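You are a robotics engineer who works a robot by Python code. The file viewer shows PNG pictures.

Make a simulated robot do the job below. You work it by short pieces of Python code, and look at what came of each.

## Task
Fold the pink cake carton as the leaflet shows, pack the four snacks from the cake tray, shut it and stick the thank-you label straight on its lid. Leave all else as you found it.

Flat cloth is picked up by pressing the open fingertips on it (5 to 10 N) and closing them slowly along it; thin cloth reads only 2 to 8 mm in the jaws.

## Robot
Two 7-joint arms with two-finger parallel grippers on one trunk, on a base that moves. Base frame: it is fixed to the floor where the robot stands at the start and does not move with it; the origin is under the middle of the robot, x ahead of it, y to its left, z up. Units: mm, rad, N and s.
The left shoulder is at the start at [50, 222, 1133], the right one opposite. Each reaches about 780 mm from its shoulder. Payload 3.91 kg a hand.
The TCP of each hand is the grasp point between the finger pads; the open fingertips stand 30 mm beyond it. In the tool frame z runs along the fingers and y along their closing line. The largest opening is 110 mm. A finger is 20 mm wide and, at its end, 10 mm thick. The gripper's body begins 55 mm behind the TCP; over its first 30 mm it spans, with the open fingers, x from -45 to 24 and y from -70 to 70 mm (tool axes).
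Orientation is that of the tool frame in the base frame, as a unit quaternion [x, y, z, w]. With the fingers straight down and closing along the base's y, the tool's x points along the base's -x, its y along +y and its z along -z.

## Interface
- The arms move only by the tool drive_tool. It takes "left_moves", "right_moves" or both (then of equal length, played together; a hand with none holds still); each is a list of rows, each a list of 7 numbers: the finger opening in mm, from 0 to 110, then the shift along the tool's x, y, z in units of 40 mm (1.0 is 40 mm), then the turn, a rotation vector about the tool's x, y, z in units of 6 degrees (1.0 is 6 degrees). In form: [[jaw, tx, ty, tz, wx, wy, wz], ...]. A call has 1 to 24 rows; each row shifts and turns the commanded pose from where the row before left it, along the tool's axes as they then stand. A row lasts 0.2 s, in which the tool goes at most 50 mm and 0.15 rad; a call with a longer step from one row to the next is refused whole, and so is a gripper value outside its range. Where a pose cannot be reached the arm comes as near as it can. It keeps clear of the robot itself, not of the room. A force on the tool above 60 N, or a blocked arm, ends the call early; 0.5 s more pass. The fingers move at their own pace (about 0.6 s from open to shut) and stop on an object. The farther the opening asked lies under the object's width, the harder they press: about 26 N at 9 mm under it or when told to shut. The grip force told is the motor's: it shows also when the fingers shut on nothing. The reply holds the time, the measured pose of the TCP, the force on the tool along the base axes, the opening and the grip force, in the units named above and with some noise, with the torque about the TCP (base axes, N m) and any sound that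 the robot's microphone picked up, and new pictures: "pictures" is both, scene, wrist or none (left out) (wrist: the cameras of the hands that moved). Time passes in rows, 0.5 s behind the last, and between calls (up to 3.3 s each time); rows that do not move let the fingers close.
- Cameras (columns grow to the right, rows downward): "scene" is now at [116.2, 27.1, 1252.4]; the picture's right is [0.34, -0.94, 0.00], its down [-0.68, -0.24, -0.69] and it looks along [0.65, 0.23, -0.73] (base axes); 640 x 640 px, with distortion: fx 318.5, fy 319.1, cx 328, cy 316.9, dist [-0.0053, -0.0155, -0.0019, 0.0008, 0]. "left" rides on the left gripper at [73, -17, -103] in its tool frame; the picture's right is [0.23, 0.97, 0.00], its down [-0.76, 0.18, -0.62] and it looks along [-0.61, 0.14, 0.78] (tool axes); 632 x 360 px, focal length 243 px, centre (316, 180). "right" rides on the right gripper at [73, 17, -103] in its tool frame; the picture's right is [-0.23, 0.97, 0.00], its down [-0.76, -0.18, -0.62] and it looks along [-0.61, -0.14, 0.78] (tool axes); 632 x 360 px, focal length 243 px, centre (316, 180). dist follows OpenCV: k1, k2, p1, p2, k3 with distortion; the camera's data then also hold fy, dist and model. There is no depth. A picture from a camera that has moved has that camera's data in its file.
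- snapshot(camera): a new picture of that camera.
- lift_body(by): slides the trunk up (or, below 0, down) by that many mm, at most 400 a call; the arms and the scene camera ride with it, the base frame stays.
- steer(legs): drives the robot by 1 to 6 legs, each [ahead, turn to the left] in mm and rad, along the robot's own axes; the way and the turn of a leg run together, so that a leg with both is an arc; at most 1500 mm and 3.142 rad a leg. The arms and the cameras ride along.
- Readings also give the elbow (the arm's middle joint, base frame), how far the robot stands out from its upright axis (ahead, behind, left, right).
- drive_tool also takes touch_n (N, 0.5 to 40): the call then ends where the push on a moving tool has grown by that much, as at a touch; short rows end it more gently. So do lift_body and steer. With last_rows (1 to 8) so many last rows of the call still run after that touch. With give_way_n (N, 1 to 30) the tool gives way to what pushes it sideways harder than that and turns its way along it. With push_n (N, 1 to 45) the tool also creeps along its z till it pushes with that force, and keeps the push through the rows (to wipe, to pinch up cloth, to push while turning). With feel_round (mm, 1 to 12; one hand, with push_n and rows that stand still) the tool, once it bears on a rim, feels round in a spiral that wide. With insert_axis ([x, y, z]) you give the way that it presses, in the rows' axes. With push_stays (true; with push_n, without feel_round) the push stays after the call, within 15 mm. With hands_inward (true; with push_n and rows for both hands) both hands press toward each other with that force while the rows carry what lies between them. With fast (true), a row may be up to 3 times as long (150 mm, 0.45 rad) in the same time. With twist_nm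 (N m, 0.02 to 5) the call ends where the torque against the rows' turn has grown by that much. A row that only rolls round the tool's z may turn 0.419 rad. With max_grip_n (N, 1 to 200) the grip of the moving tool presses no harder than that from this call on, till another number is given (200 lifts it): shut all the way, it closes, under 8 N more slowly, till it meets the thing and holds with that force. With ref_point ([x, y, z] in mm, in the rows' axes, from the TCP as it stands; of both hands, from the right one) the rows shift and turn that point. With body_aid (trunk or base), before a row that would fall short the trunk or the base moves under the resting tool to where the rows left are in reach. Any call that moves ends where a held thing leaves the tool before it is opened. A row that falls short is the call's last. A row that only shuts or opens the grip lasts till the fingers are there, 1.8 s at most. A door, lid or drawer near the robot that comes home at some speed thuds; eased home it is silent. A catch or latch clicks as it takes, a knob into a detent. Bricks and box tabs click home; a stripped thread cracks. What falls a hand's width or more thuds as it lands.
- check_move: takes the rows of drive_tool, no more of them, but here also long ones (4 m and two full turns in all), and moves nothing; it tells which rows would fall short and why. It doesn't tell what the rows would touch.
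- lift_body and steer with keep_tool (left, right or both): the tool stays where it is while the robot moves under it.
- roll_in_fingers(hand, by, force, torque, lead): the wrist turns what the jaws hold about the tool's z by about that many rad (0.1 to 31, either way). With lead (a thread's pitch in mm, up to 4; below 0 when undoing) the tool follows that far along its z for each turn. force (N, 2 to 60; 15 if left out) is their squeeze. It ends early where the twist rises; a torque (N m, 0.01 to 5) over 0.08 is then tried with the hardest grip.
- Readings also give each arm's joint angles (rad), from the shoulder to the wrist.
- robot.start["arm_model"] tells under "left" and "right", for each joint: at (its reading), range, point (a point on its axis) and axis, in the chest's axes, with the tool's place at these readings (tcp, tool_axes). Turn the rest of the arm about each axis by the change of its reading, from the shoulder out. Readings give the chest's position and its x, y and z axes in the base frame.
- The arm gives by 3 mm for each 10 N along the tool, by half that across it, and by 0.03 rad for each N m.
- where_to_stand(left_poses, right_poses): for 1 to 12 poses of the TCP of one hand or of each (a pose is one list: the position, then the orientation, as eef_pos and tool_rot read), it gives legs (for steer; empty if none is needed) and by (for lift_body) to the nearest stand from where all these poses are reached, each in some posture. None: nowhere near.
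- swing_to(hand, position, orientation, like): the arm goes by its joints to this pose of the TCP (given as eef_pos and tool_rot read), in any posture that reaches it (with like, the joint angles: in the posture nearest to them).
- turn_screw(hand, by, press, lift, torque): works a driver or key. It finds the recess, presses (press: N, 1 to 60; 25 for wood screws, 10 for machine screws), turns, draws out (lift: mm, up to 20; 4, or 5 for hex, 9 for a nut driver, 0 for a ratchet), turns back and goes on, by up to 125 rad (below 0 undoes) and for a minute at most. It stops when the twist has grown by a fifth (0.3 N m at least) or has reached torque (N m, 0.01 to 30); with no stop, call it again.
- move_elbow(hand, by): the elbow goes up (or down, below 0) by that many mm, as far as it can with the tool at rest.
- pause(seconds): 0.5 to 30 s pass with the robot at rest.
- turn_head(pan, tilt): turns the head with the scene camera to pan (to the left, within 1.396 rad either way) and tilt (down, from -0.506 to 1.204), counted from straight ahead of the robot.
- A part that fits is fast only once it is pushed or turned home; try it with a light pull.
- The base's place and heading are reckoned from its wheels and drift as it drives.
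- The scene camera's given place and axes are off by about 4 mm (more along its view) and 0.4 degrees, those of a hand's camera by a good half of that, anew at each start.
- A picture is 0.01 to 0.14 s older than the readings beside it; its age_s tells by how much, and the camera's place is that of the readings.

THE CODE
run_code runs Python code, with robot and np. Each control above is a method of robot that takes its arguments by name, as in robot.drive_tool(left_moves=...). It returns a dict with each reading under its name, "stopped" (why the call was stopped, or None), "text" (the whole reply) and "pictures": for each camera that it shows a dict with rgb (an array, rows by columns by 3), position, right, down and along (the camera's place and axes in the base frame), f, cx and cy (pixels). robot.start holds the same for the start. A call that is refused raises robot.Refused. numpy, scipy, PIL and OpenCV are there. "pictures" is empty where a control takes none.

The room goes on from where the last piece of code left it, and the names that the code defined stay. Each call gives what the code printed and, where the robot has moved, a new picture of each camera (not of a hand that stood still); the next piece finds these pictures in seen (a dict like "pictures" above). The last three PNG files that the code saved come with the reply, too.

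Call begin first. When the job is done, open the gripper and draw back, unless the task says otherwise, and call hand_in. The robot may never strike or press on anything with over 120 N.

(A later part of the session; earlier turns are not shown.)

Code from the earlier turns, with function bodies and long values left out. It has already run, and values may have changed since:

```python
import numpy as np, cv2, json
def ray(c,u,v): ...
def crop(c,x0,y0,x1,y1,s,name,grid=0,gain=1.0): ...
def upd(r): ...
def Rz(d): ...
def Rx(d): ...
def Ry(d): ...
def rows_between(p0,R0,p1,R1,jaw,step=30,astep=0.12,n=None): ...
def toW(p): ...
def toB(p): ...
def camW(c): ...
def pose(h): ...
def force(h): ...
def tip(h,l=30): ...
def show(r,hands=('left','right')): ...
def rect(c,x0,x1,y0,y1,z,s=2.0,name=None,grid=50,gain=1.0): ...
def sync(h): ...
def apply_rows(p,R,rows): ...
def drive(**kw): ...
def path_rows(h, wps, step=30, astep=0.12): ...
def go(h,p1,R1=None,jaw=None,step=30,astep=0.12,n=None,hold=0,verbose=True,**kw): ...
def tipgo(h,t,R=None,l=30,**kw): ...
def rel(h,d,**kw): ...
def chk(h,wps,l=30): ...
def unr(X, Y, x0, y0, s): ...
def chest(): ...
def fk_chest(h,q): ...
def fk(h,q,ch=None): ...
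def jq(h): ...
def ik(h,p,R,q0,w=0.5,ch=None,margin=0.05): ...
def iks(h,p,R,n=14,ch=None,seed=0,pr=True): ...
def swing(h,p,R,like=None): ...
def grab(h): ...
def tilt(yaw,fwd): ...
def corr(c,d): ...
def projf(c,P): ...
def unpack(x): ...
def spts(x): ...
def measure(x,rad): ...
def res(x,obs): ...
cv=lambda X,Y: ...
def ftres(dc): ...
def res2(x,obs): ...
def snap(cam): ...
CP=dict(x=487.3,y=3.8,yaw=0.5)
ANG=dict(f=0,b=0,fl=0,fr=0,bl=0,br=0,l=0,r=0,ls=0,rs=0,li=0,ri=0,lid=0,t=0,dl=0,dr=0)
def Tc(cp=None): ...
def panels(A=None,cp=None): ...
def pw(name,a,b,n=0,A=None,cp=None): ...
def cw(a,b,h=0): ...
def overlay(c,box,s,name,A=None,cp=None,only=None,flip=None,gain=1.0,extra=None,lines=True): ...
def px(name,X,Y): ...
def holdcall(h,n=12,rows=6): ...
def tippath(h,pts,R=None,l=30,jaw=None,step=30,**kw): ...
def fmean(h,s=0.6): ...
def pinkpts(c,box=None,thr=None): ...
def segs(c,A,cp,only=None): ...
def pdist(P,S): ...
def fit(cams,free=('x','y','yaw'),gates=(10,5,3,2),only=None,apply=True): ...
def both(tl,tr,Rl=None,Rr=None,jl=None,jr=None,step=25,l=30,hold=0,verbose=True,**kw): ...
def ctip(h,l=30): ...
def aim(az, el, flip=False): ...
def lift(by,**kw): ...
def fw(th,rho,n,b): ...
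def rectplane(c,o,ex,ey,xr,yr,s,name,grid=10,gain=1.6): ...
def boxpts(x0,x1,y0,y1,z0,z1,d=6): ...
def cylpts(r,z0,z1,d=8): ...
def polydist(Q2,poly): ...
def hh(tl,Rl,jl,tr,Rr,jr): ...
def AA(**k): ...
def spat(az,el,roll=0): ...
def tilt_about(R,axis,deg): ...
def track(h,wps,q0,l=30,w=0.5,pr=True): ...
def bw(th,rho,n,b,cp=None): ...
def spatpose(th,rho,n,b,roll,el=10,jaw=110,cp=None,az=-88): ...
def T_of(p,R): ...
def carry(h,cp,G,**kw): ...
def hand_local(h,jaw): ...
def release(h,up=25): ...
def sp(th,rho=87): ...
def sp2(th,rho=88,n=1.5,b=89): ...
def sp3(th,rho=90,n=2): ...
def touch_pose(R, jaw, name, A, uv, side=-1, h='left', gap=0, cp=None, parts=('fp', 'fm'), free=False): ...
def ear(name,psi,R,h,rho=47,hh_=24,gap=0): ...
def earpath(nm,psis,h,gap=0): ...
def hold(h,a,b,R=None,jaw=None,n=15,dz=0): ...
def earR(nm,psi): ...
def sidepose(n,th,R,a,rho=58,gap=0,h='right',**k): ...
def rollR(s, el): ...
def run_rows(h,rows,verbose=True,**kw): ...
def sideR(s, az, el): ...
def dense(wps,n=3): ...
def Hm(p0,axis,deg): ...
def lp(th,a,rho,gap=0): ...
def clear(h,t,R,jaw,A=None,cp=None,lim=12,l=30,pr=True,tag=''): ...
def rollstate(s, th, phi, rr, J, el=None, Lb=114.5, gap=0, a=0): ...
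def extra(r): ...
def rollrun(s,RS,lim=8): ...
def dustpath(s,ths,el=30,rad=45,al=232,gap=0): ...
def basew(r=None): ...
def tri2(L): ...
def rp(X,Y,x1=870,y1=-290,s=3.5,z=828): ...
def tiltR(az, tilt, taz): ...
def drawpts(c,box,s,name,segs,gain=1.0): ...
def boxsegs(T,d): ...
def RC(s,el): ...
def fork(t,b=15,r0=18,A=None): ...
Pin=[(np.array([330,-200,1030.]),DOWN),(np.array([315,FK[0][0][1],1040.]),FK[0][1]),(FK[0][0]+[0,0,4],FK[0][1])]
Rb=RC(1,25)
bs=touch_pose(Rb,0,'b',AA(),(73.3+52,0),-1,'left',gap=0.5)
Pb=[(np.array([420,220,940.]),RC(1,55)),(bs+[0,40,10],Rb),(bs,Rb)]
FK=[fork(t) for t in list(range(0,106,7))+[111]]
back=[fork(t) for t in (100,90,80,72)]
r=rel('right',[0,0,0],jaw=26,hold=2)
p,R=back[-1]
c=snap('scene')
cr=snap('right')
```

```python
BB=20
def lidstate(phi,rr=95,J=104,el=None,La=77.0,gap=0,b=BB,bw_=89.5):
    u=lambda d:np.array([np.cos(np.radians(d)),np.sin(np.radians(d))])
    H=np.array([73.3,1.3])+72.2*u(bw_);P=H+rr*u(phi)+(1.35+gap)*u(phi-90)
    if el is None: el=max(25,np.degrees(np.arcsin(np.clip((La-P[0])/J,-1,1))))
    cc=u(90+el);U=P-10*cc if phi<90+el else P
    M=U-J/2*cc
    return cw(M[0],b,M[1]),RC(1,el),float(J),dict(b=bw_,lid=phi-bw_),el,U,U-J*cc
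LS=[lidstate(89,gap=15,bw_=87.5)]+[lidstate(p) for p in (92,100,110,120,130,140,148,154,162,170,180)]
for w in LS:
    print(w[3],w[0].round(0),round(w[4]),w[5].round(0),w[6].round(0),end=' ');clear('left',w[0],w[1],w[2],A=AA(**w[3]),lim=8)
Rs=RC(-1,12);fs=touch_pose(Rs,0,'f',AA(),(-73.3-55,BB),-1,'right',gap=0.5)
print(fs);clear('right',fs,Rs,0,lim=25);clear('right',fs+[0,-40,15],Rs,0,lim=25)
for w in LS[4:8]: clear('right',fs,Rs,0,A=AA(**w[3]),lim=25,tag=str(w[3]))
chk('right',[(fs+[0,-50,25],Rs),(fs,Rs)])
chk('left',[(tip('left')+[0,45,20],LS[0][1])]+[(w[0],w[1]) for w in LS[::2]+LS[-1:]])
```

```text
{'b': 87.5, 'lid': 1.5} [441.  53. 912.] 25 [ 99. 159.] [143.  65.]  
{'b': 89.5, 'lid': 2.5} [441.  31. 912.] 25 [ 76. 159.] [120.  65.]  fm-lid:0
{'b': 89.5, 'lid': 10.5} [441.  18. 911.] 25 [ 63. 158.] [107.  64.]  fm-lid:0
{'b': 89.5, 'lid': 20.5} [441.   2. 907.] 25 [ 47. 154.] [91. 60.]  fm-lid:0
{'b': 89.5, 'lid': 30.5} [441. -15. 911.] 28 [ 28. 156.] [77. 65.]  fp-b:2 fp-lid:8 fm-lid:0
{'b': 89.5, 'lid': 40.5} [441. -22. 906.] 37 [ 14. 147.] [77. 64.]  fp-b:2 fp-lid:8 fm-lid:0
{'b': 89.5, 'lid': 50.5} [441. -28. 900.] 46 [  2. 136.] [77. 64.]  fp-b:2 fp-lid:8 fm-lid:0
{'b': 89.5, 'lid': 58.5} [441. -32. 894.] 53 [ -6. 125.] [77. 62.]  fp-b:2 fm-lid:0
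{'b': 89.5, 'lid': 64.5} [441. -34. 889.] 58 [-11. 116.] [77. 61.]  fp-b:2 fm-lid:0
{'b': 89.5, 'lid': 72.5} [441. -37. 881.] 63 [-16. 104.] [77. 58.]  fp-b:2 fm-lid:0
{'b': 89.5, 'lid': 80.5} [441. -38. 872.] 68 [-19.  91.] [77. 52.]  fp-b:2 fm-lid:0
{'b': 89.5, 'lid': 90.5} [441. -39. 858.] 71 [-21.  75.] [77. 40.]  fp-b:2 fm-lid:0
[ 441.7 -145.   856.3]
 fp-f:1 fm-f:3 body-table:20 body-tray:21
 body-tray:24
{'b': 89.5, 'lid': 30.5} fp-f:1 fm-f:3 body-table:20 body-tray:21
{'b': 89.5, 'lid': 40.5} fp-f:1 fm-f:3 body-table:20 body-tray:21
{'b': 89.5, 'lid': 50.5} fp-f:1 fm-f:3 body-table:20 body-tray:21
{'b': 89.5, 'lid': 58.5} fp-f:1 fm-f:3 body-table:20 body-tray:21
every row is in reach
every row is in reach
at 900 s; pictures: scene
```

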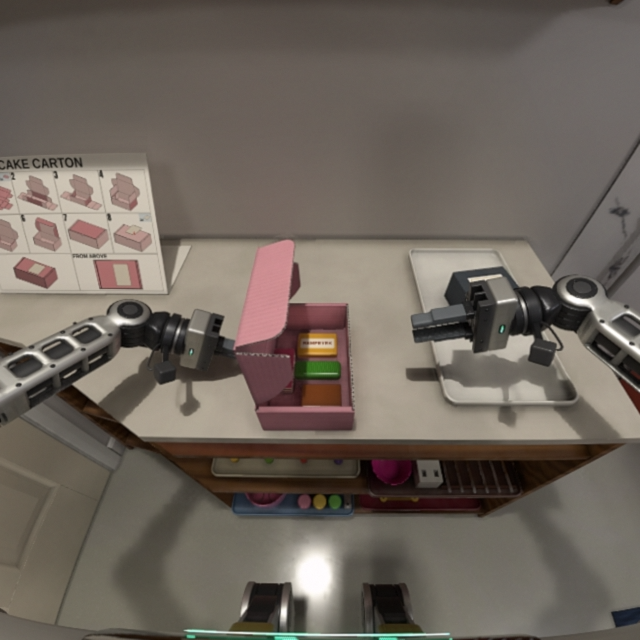

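```python
tippath('right',[(fs+[0,-50,30],Rs),(fs+[0,-10,0],Rs)],jaw=0,step=20,verbose=False)
tippath('right',[(fs,Rs)],step=3)
tippath('left',[(tip('left')+[0,45,15],LS[0][1],0),(LS[0][0]+[0,12,0],LS[0][1],0),(LS[0][0]+[0,8,0],LS[0][1],104),(LS[0][0],LS[0][1],104)],step=15,verbose=False)
for ph in (92,100,110,120):
    w=lidstate(ph);r=tippath('left',[(w[0],w[1],w[2])],step=4,verbose=False)
    print(ph,tip('left'),force('left').round(1),force('right').round(1),r['stopped'])
ANG.update(w[3])
c=snap('scene');overlay(c,(170,200,470,480),3.5,'o.png')
cr=snap('right');overlay(cr,(0,0,632,300),1.8,'o2.png')
```

```text
t=902.6 stopped=None
 right: p=[ 442.6 -174.   861.8] tip=[ 442.5 -144.7  855.6] z=[-0.0, 0.98, -0.21] y=[0.0, 0.21, 0.98] F=[ 0.2  0.6 -0.4] open=0.0 g=20.3
  >> stops so far: 1
92 [441.5  31.1 912.1] [-0.5  1.   0.1] [ 0.1  0.3 -0.1] None
100 [442.2  17.6 911.5] [-0.7  1.1  1.8] [-0.2  0.7  0.2] None
110 [441.9   2.5 908.6] [-0.9  2.7  2. ] [ 0.1 -0.6  0. ] None
120 [442.1 -15.2 912.5] [0.1 2.8 1.5] [-0.9 -3.2 -0.1] None
at 911 s; pictures: scene, right, left, o.png, o2.png
```

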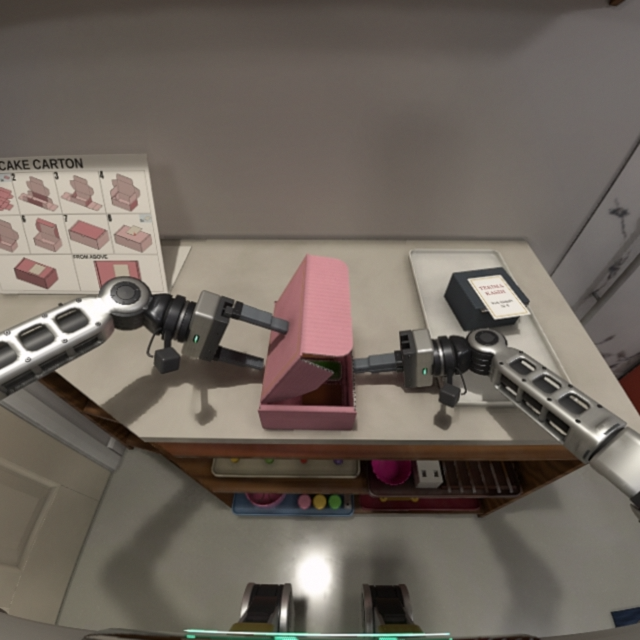

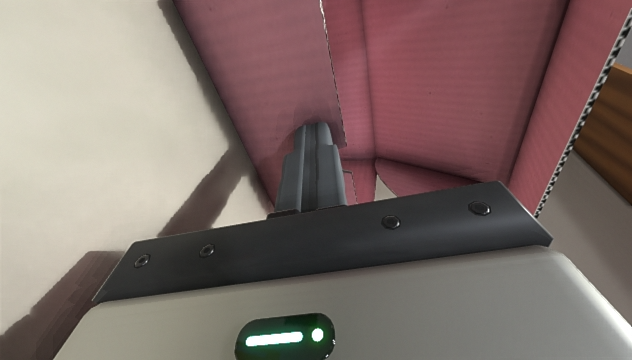

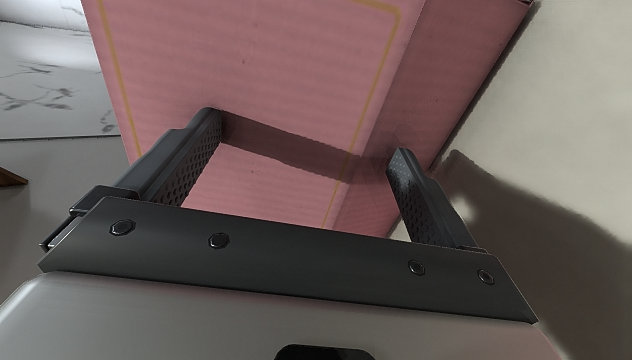

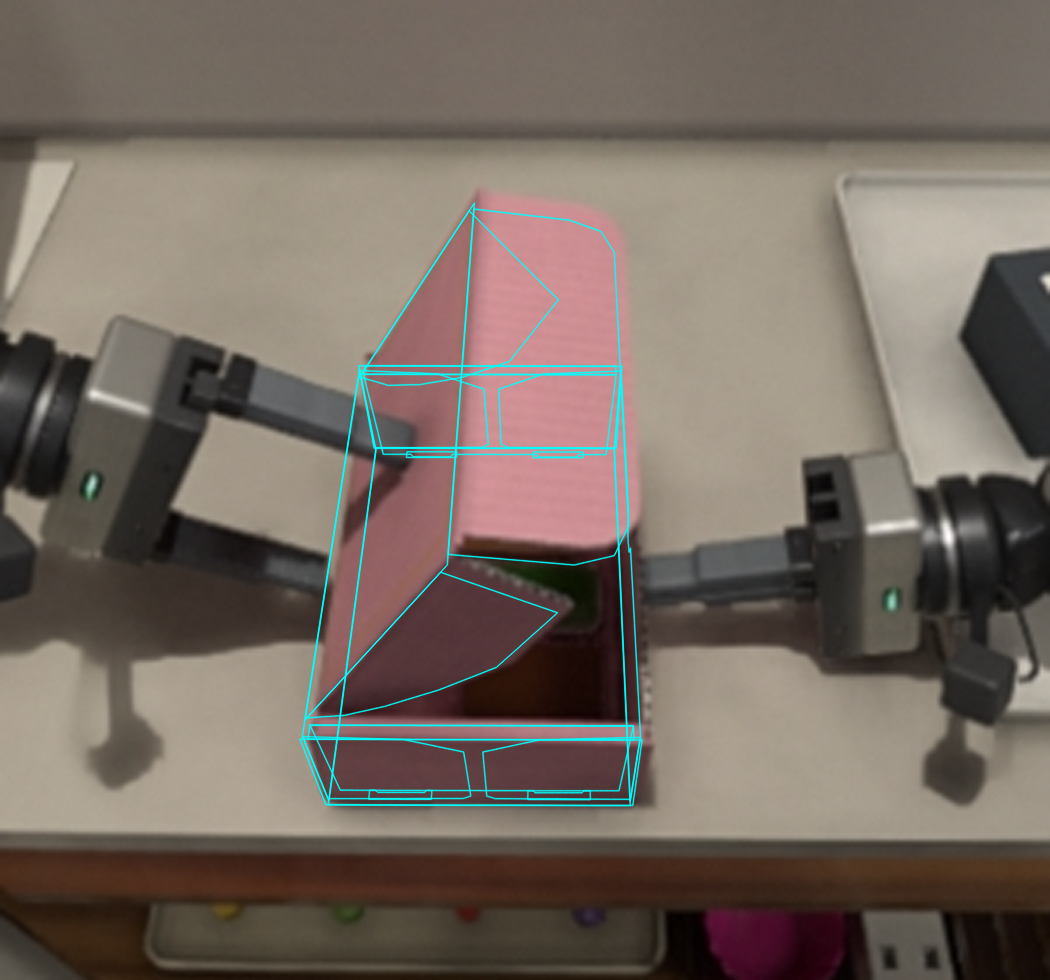

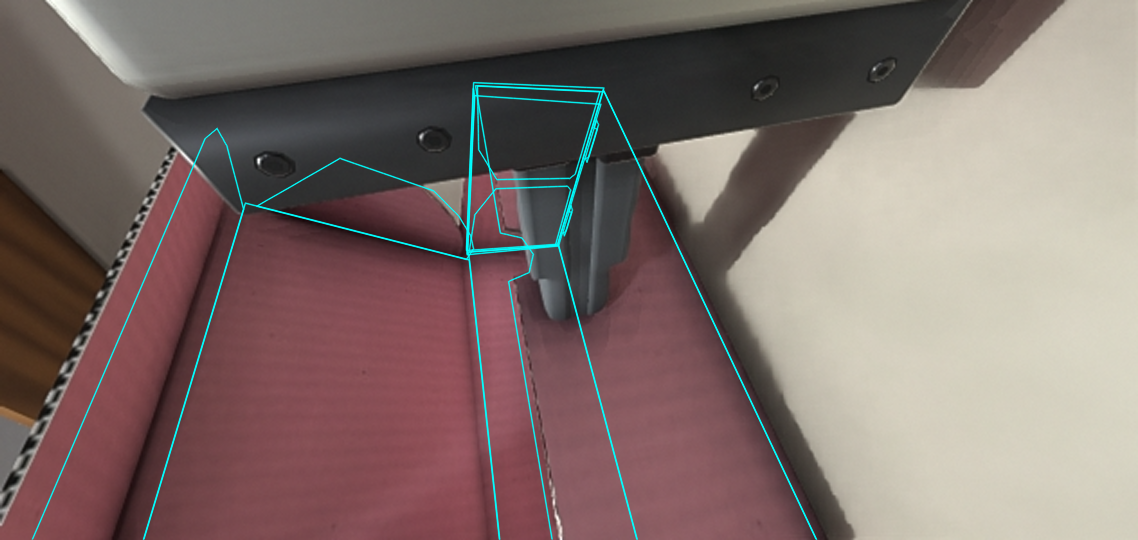

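```python
for ph in (127,134,141):
    w=lidstate(ph);r=tippath('left',[(w[0],w[1],w[2])],step=4,verbose=False)
    print(ph,tip('left'),force('left').round(1),force('right').round(1),r['stopped'],r['left_opening'])
ANG.update(w[3])
c=snap('scene');overlay(c,(170,200,470,480),3.5,'o.png')
cl=snap('left');overlay(cl,(0,0,632,300),1.8,'o2.png')
```

```text
127 [444.  -17.8 907.7] [-0.5  2.9  0.3] [-0.  -3.8  0.4] None 103.9
134 [441.9 -22.9 903.9] [1.  2.5 1.1] [ 0.2 -2.8 -0.4] None 103.9
141 [441.4 -28.  899.8] [-0.2  3.   0.3] [ 0.5 -2.3 -0.3] None 103.9
at 913 s; pictures: scene, left, o.png, o2.png
```

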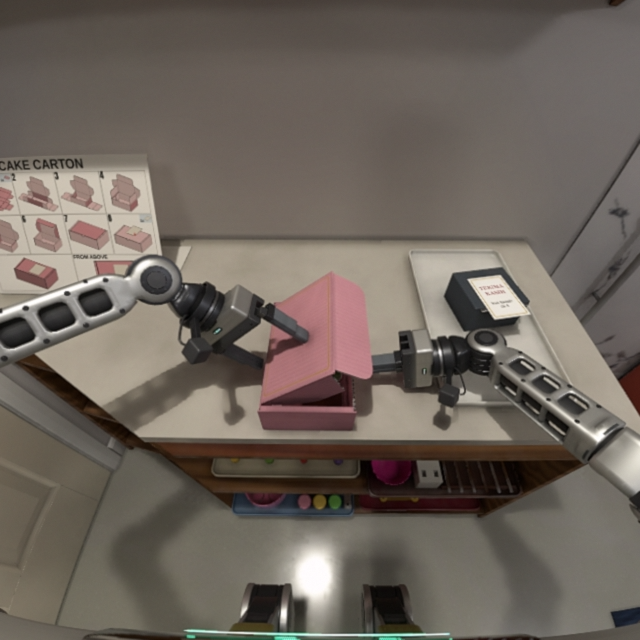

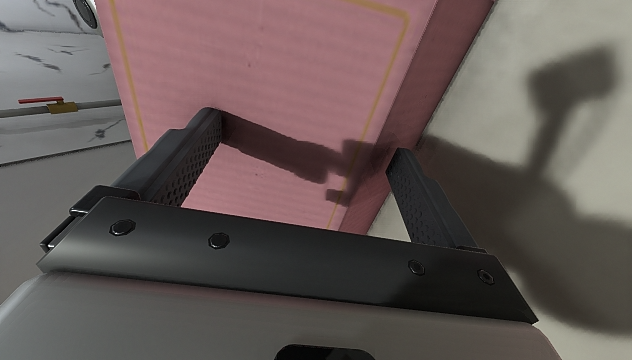

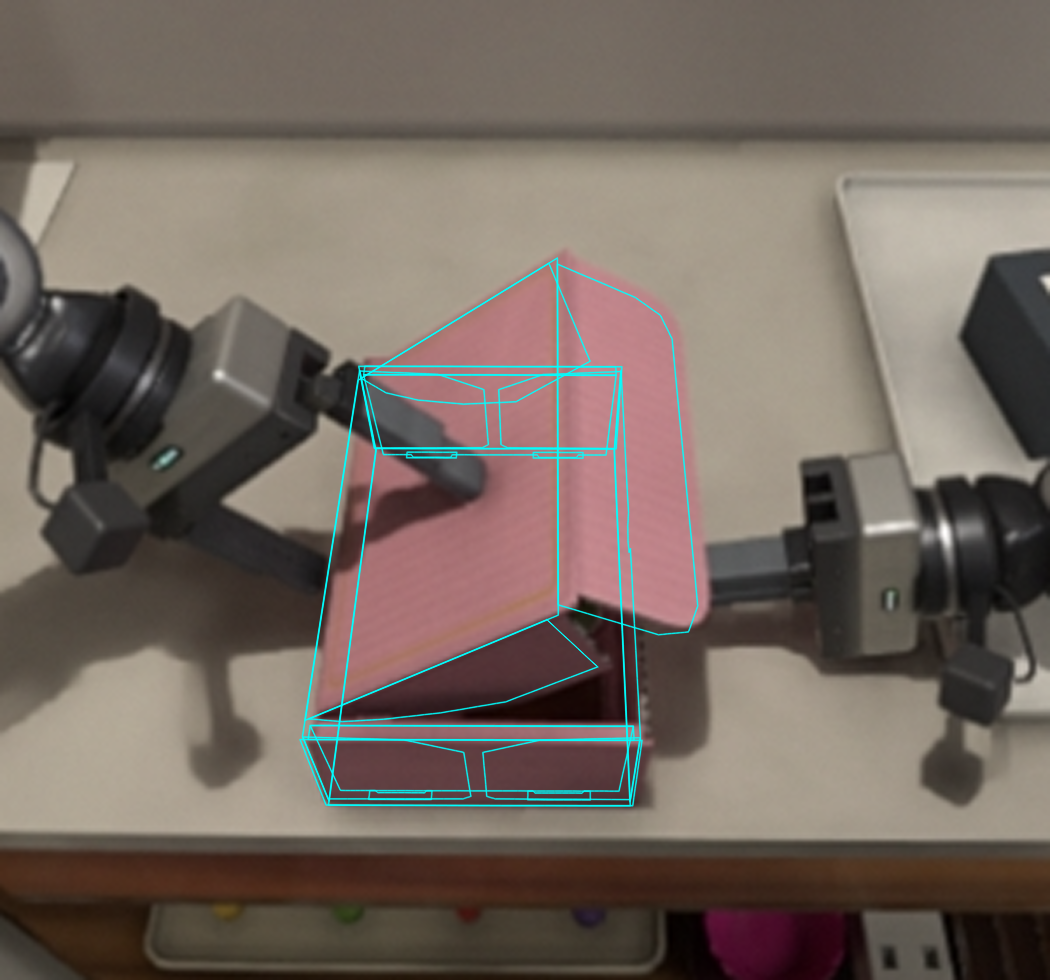

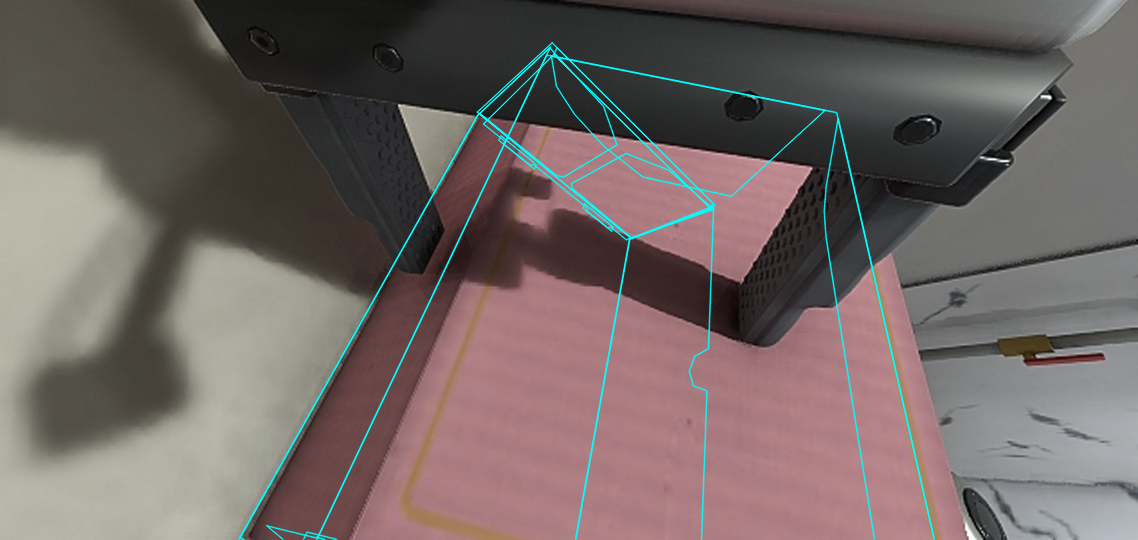

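```python
cr=snap('right')
crop(c,230,250,400,450,6,'c.png',gain=1.3);crop(cr,100,0,532,260,2.6,'c2.png',gain=1.4)
```

```text
at 913 s; pictures: c.png, c2.png
```

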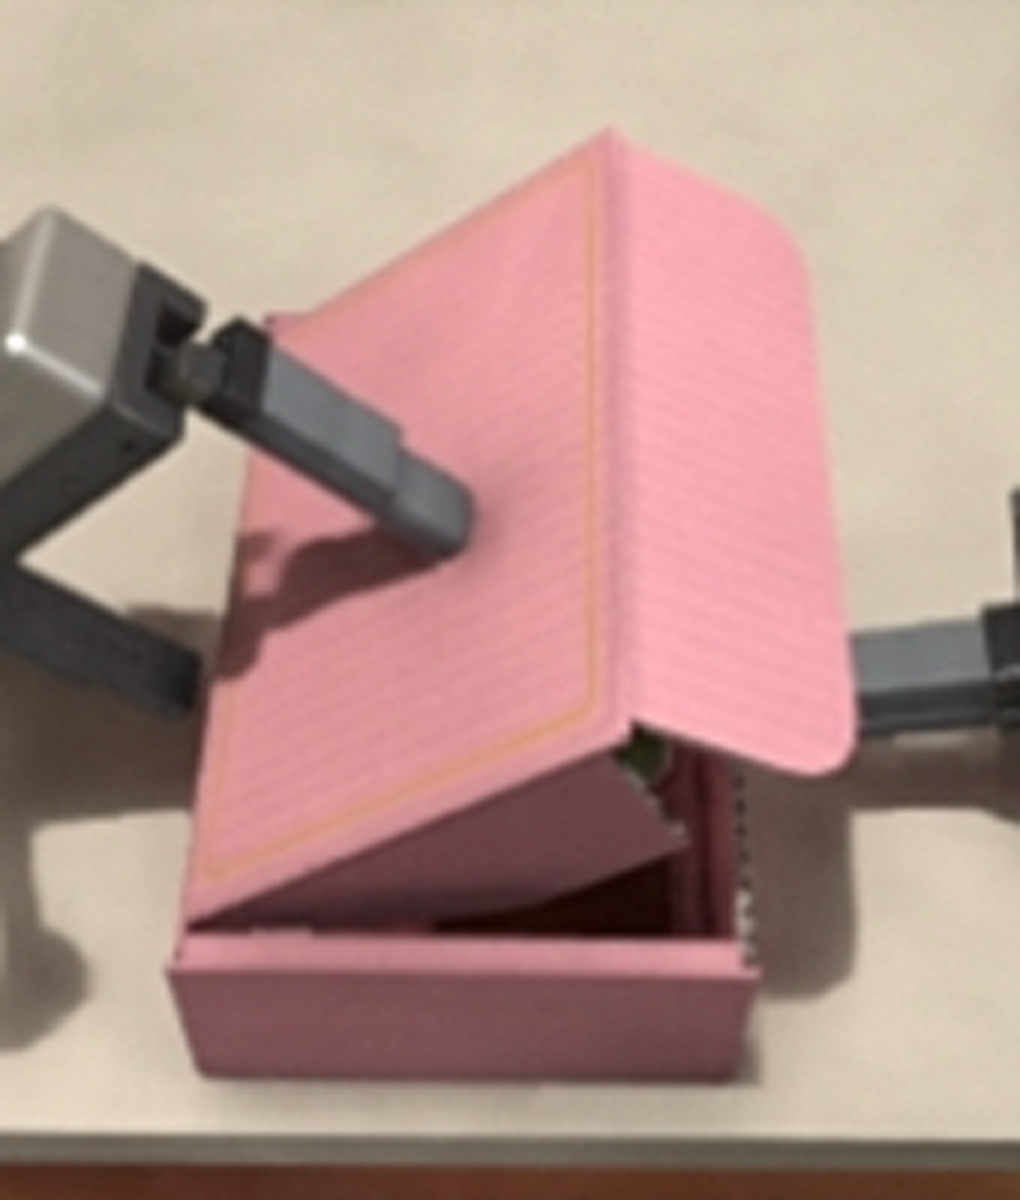

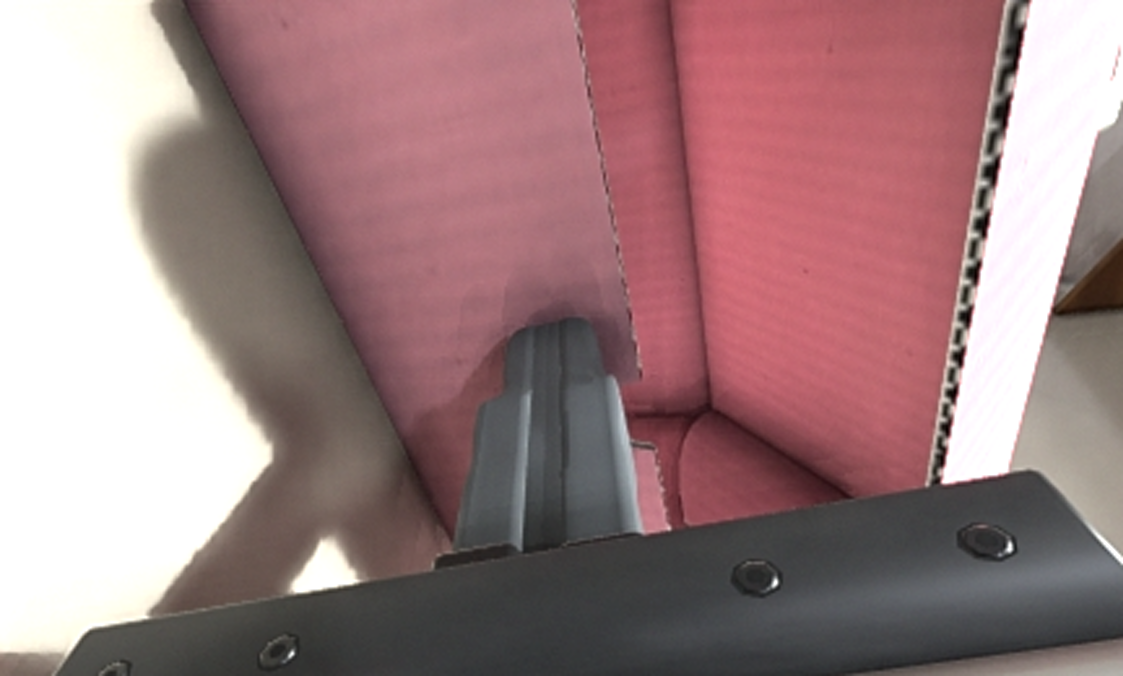

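```python
def onb(c,X,Y,b,box=(230,250),s=6):
    u=box[0]+(X+0.5)/s-0.5;v=box[1]+(Y+0.5)/s-0.5
    o,d=ray(c,u,v);Ti=np.linalg.inv(Tc());o=(Ti@[*o,1])[:3];d=Ti[:3,:3]@d
    p=o+d*(b-o[1])/d[1];return np.round([p[0],p[2]+1.3],1)
for n,X,Y,b in [('top rear',167,973,114),('top front',760,973,114),('bot rear',200,1075,114),('bot front',735,1080,114),('lid near crease',633,735,102),('lid near rear',188,922,102),('lid far crease',612,127,-102),('far rear top',268,317,-114),('tuck tip near',857,715,78),('tuck tip far',806,262,-78),('front wall top',745,900,90),('dust corner',685,843,90)]:
    print(n,onb(c,X,Y,b))
T,poly=panels()['t'];Ti=np.linalg.inv(Tc())
print('model crease',(Ti@T@[289,0,0,1])[:3]+[0,0,1.3],'tip',(Ti@T@[356,0,0,1])[:3]+[0,0,1.3])
print('right tip',(Ti@[*tip('right'),1])[:3],'left tip',(Ti@[*tip('left'),1])[:3])
```

```text
top rear [70.5 76.8]
top front [-79.2  77.6]
bot rear [72.2 10.9]
bot front [-77.    8.2]
lid near crease [-45.5 171.8]
lid near rear [66.2 80.7]
lid far crease [-42.5 169.4]
far rear top [70.  77.1]
tuck tip near [-100.   141.4]
tuck tip far [-99.6 138.6]
front wall top [-77.2  69.4]
dust corner [-60.1 100.5]
model crease [-37.6  -0.  163.8] tip [-96.  -0. 131.]
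right tip [-78.9  19.1  53.9] left tip [39.2 19.9 98.5]
at 913 s; pictures: none, as the robot has not moved
```

```python
CP.update(y=CP['y']-3,x=CP['x']+2)
fit([c],free=('x','y','yaw','lid','t','pitch','dz'),gates=(6,4,3,2),apply=False)
fit([c],free=('x','y','yaw','lid','t'),gates=(6,4,3,2))
overlay(c,(230,250,400,450),6,'o.png',gain=1.3)
overlay(cr,(100,0,532,260),2.6,'o2.png',gain=1.3);overlay(cl,(0,0,632,300),1.8,'o3.png')
```

```text
{'x': 453.5, 'y': -76.3, 'yaw': 90.5, 'lid': 53.8, 't': 64.1, 'pitch': 5.0, 'dz': 13.7} n [500] of [1692] med 0.47
{'x': 460.8, 'y': -69.8, 'yaw': 90.3, 'lid': 49.0, 't': 61.8} n [470] of [1692] med 0.42
at 913 s; pictures: o.png, o2.png, o3.png
```

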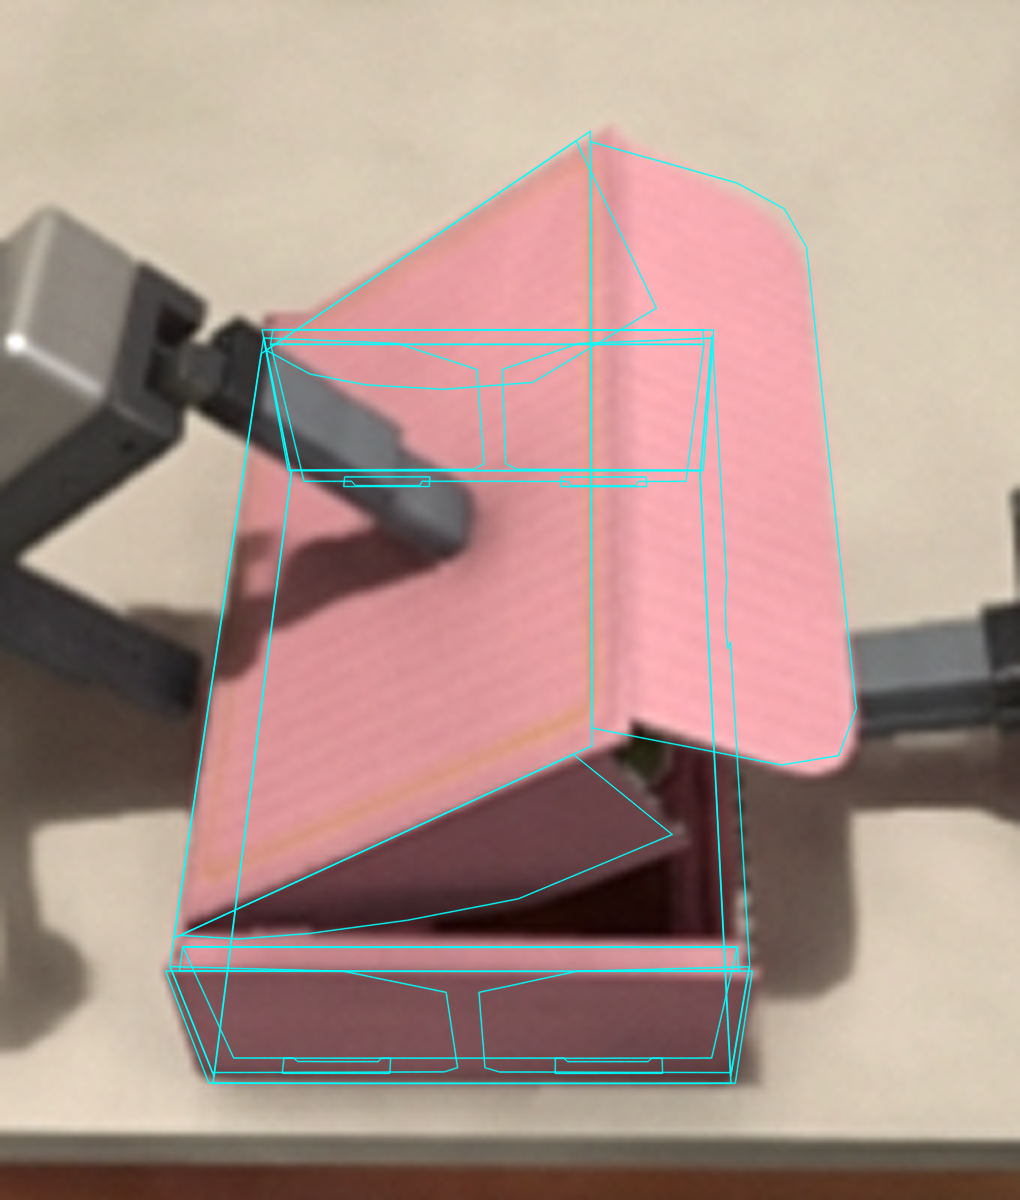

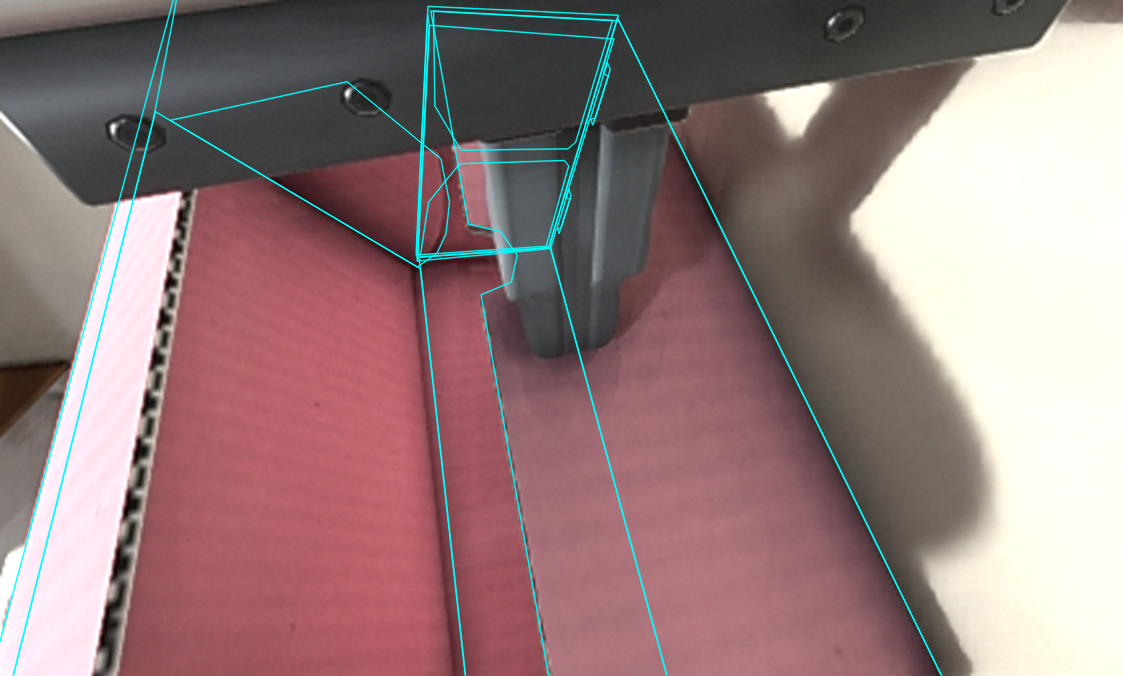

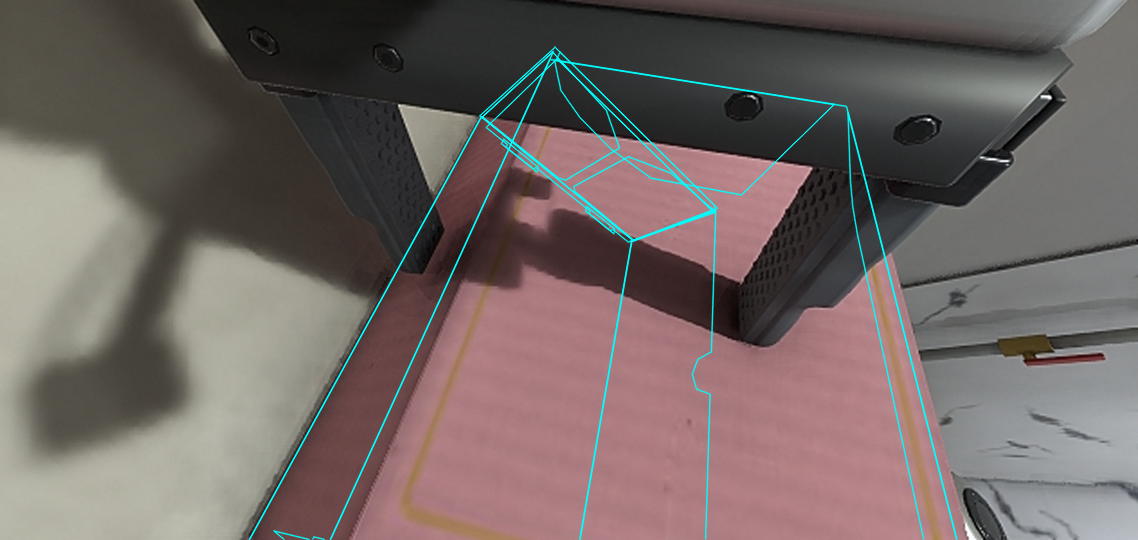

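```python
for ph in (144,148):
    w=lidstate(ph);r=tippath('left',[(w[0],w[1],w[2])],step=4,verbose=False)
    print(ph,tip('left'),force('left').round(1),force('right').round(1),r['stopped'],r['left_opening'])
rel('right',[0,-8,0],step=2,verbose=False)
rel('right',[0,-55,6],step=12,verbose=False)
Rt=RC(-1,30)
tipgo('right',cw(-135,BB,135),Rt,step=15)
ANG.update(lid=58,t=66)
c=snap('scene');cr=snap('right');print(force('left'))
fit([c],free=('x','y','yaw','lid','t'),gates=(6,4,3,2),apply=False)
overlay(c,(230,250,400,450),5,'o.png',gain=1.3)
overlay(cr,(100,0,532,260),2.6,'o2.png',gain=1.3)
```

```text
144 [441.4 -31.8 897.2] [0.6 3.5 0. ] [ 0.3 -1.9  0.2] None 103.9
148 [441.9 -34.3 894.7] [0.  0.4 1.1] [ 0.1 -1.9 -0.5] None 104.3
t=918.7 stopped=None
 right: p=[ 445.  -231.4  950.4] tip=[ 444.8 -205.5  935.2] z=[-0.01, 0.86, -0.51] y=[-0.0, 0.51, 0.86] F=[ 0.3  1.1 -0.6] open=0.0 g=20.6
  >> stops so far: 1
[-0.4  0.2  1.8]
{'x': 459.4, 'y': -69.4, 'yaw': 90.4, 'lid': 55.2, 't': 65.4} n [470] of [1644] med 0.39
at 919 s; pictures: scene, right, left, o.png, o2.png
```

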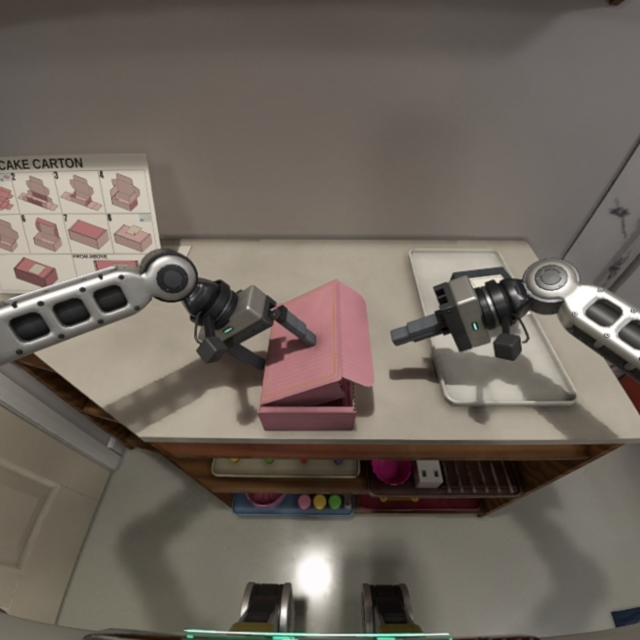

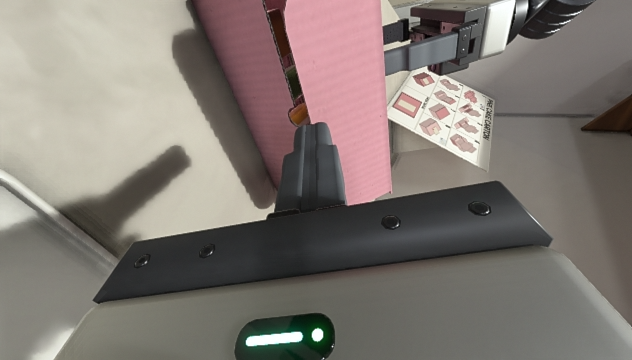

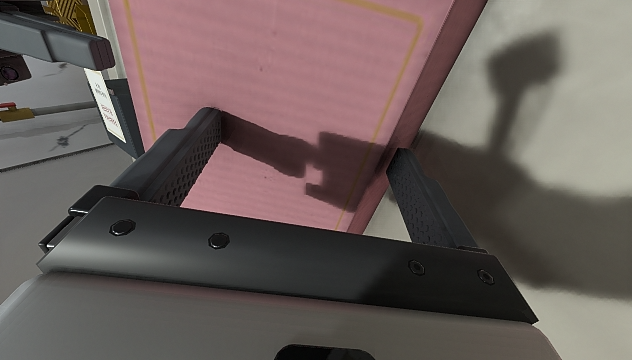

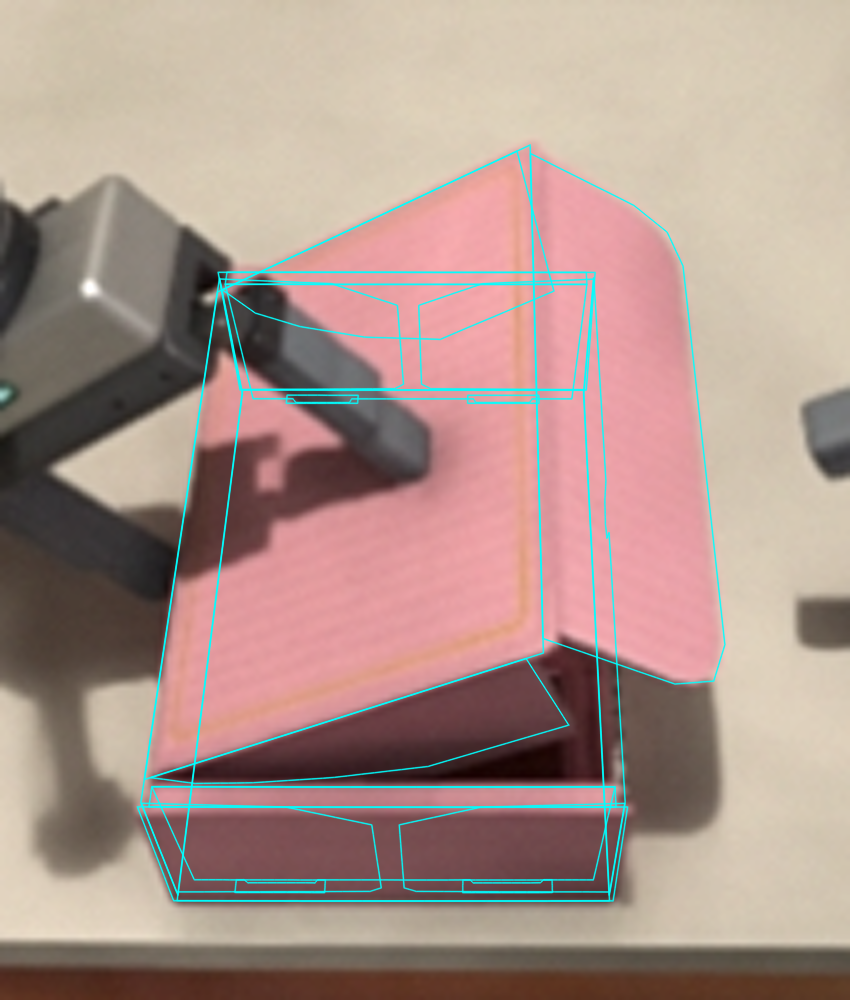

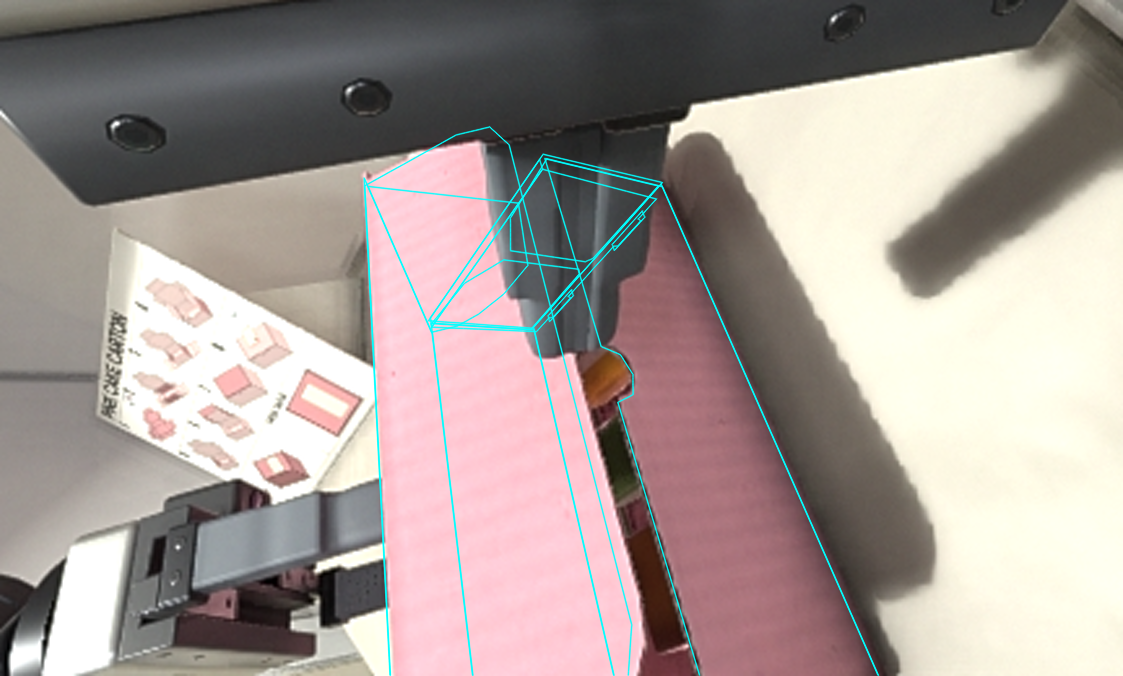

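```python
ANG.update(t=69)
def tp(t,lid,r_=50,gap=0): return touch_pose(Rt,0,'t',AA(t=t,lid=lid),(289+r_,BB),-1,'right',gap=gap)
tipgo('right',tp(69,58,46,gap=6),Rt,step=8,verbose=False)
for t,r_ in [(72,46),(82,47),(92,49),(101,50),(109,50)]:
    p=tp(t,58,r_);r=tipgo('right',p,Rt,step=3,verbose=False)
    print(t,tip('right'),force('right').round(1),force('left').round(1),r['stopped'])
ANG.update(t=108)
c=snap('scene');cr=snap('right')
overlay(c,(230,250,400,450),5,'o.png',gain=1.3)
overlay(cr,(100,0,532,260),2.6,'o2.png',gain=1.3)
```

```text
72 [ 441.6 -156.7  925.4] [-1.1 -1.8  0.5] [ 0.1 -0.8  2. ] None
82 [ 441.1 -150.8  918. ] [-0.5 -0.6  0.7] [-0.3  0.4  0.6] None
92 [ 441.2 -143.4  908.6] [ 0.  -3.   1.9] [ 0.2 -0.7  0. ] None
101 [ 442.4 -139.7  905.6] [ 0.2 -2.   1.5] [-0.5  0.8 -0.4] None
109 [ 441.  -133.9  903.2] [ 0.7 -3.6  1.9] [ 0.   2.8 -0.1] None
at 925 s; pictures: scene, right, o.png, o2.png
```

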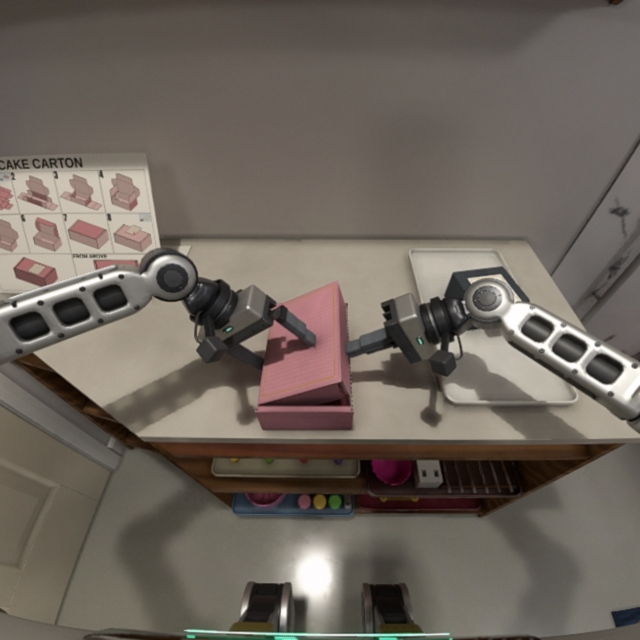

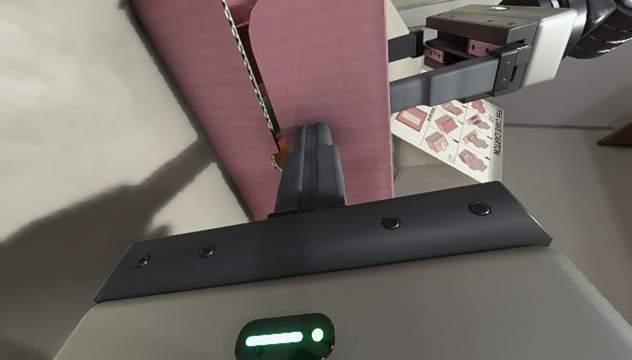

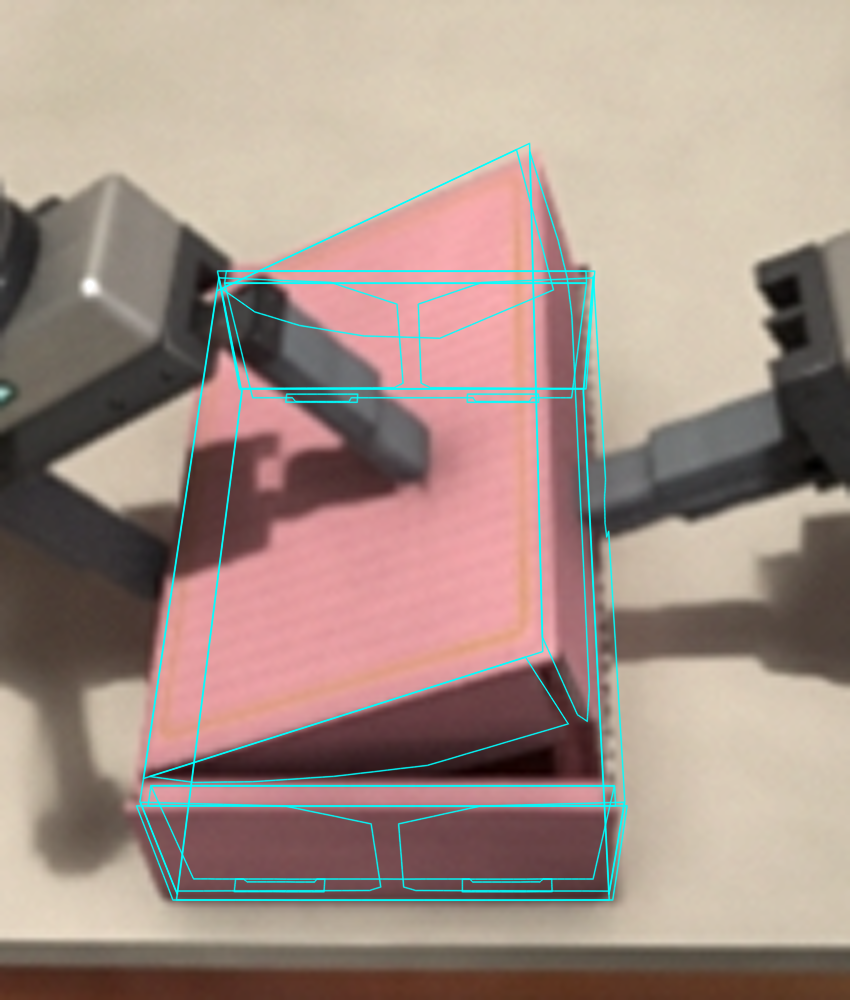

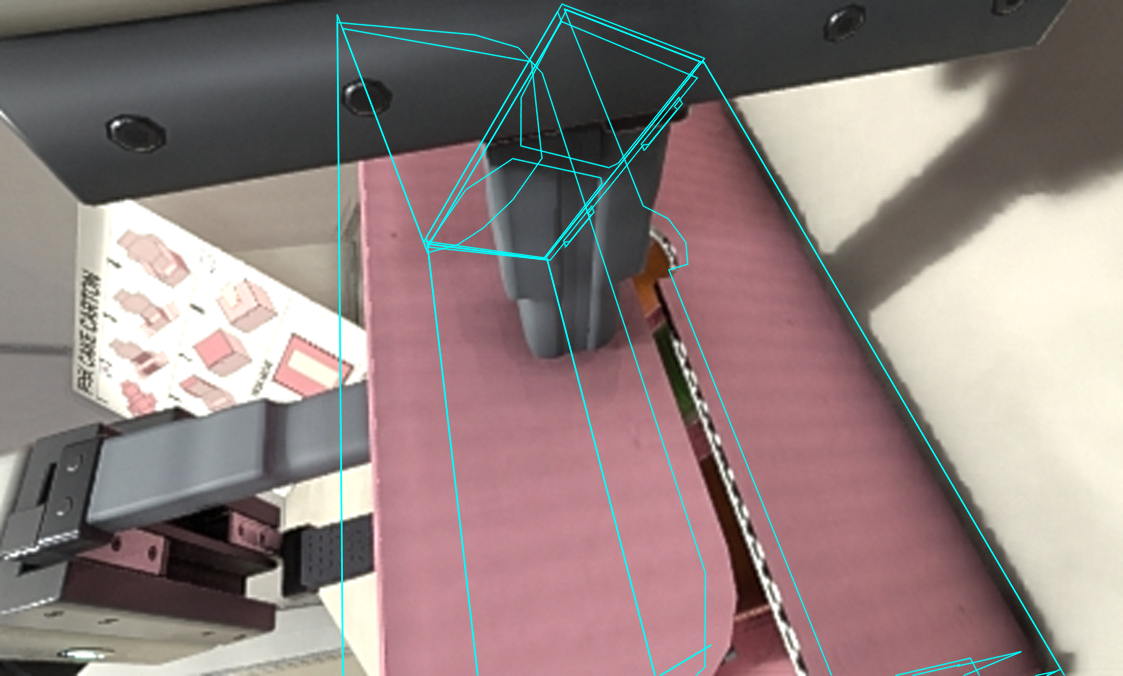

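```python
CP['y']+=3;ANG.update(lid=60.5,t=103)
fit([c,cr],free=('y','yaw','lid','t'),gates=(5,3,2))
overlay(cr,(100,0,532,260),2.6,'o2.png',gain=1.3);overlay(c,(300,260,380,440),6,'o.png',gain=1.3)
T,poly=panels()['t'];Ti=np.linalg.inv(Tc())
print('model crease',(Ti@T@[289,0,0,1])[:3]+[0,0,1.3],'tip',(Ti@T@[356,0,0,1])[:3]+[0,0,1.3])
print('right tip',(Ti@[*tip('right'),1])[:3]+[0,0,1.3])
```

```text
{'y': -66.5, 'yaw': 90.3, 'lid': 60.5, 't': 101.0} n [405, 549] of [1589, 1110] med 0.44
model crease [-50.4  -0.  145.2] tip [-72.2  -0.   81.8]
right tip [-67.3  20.1 103.2]
at 925 s; pictures: o2.png, o.png
```

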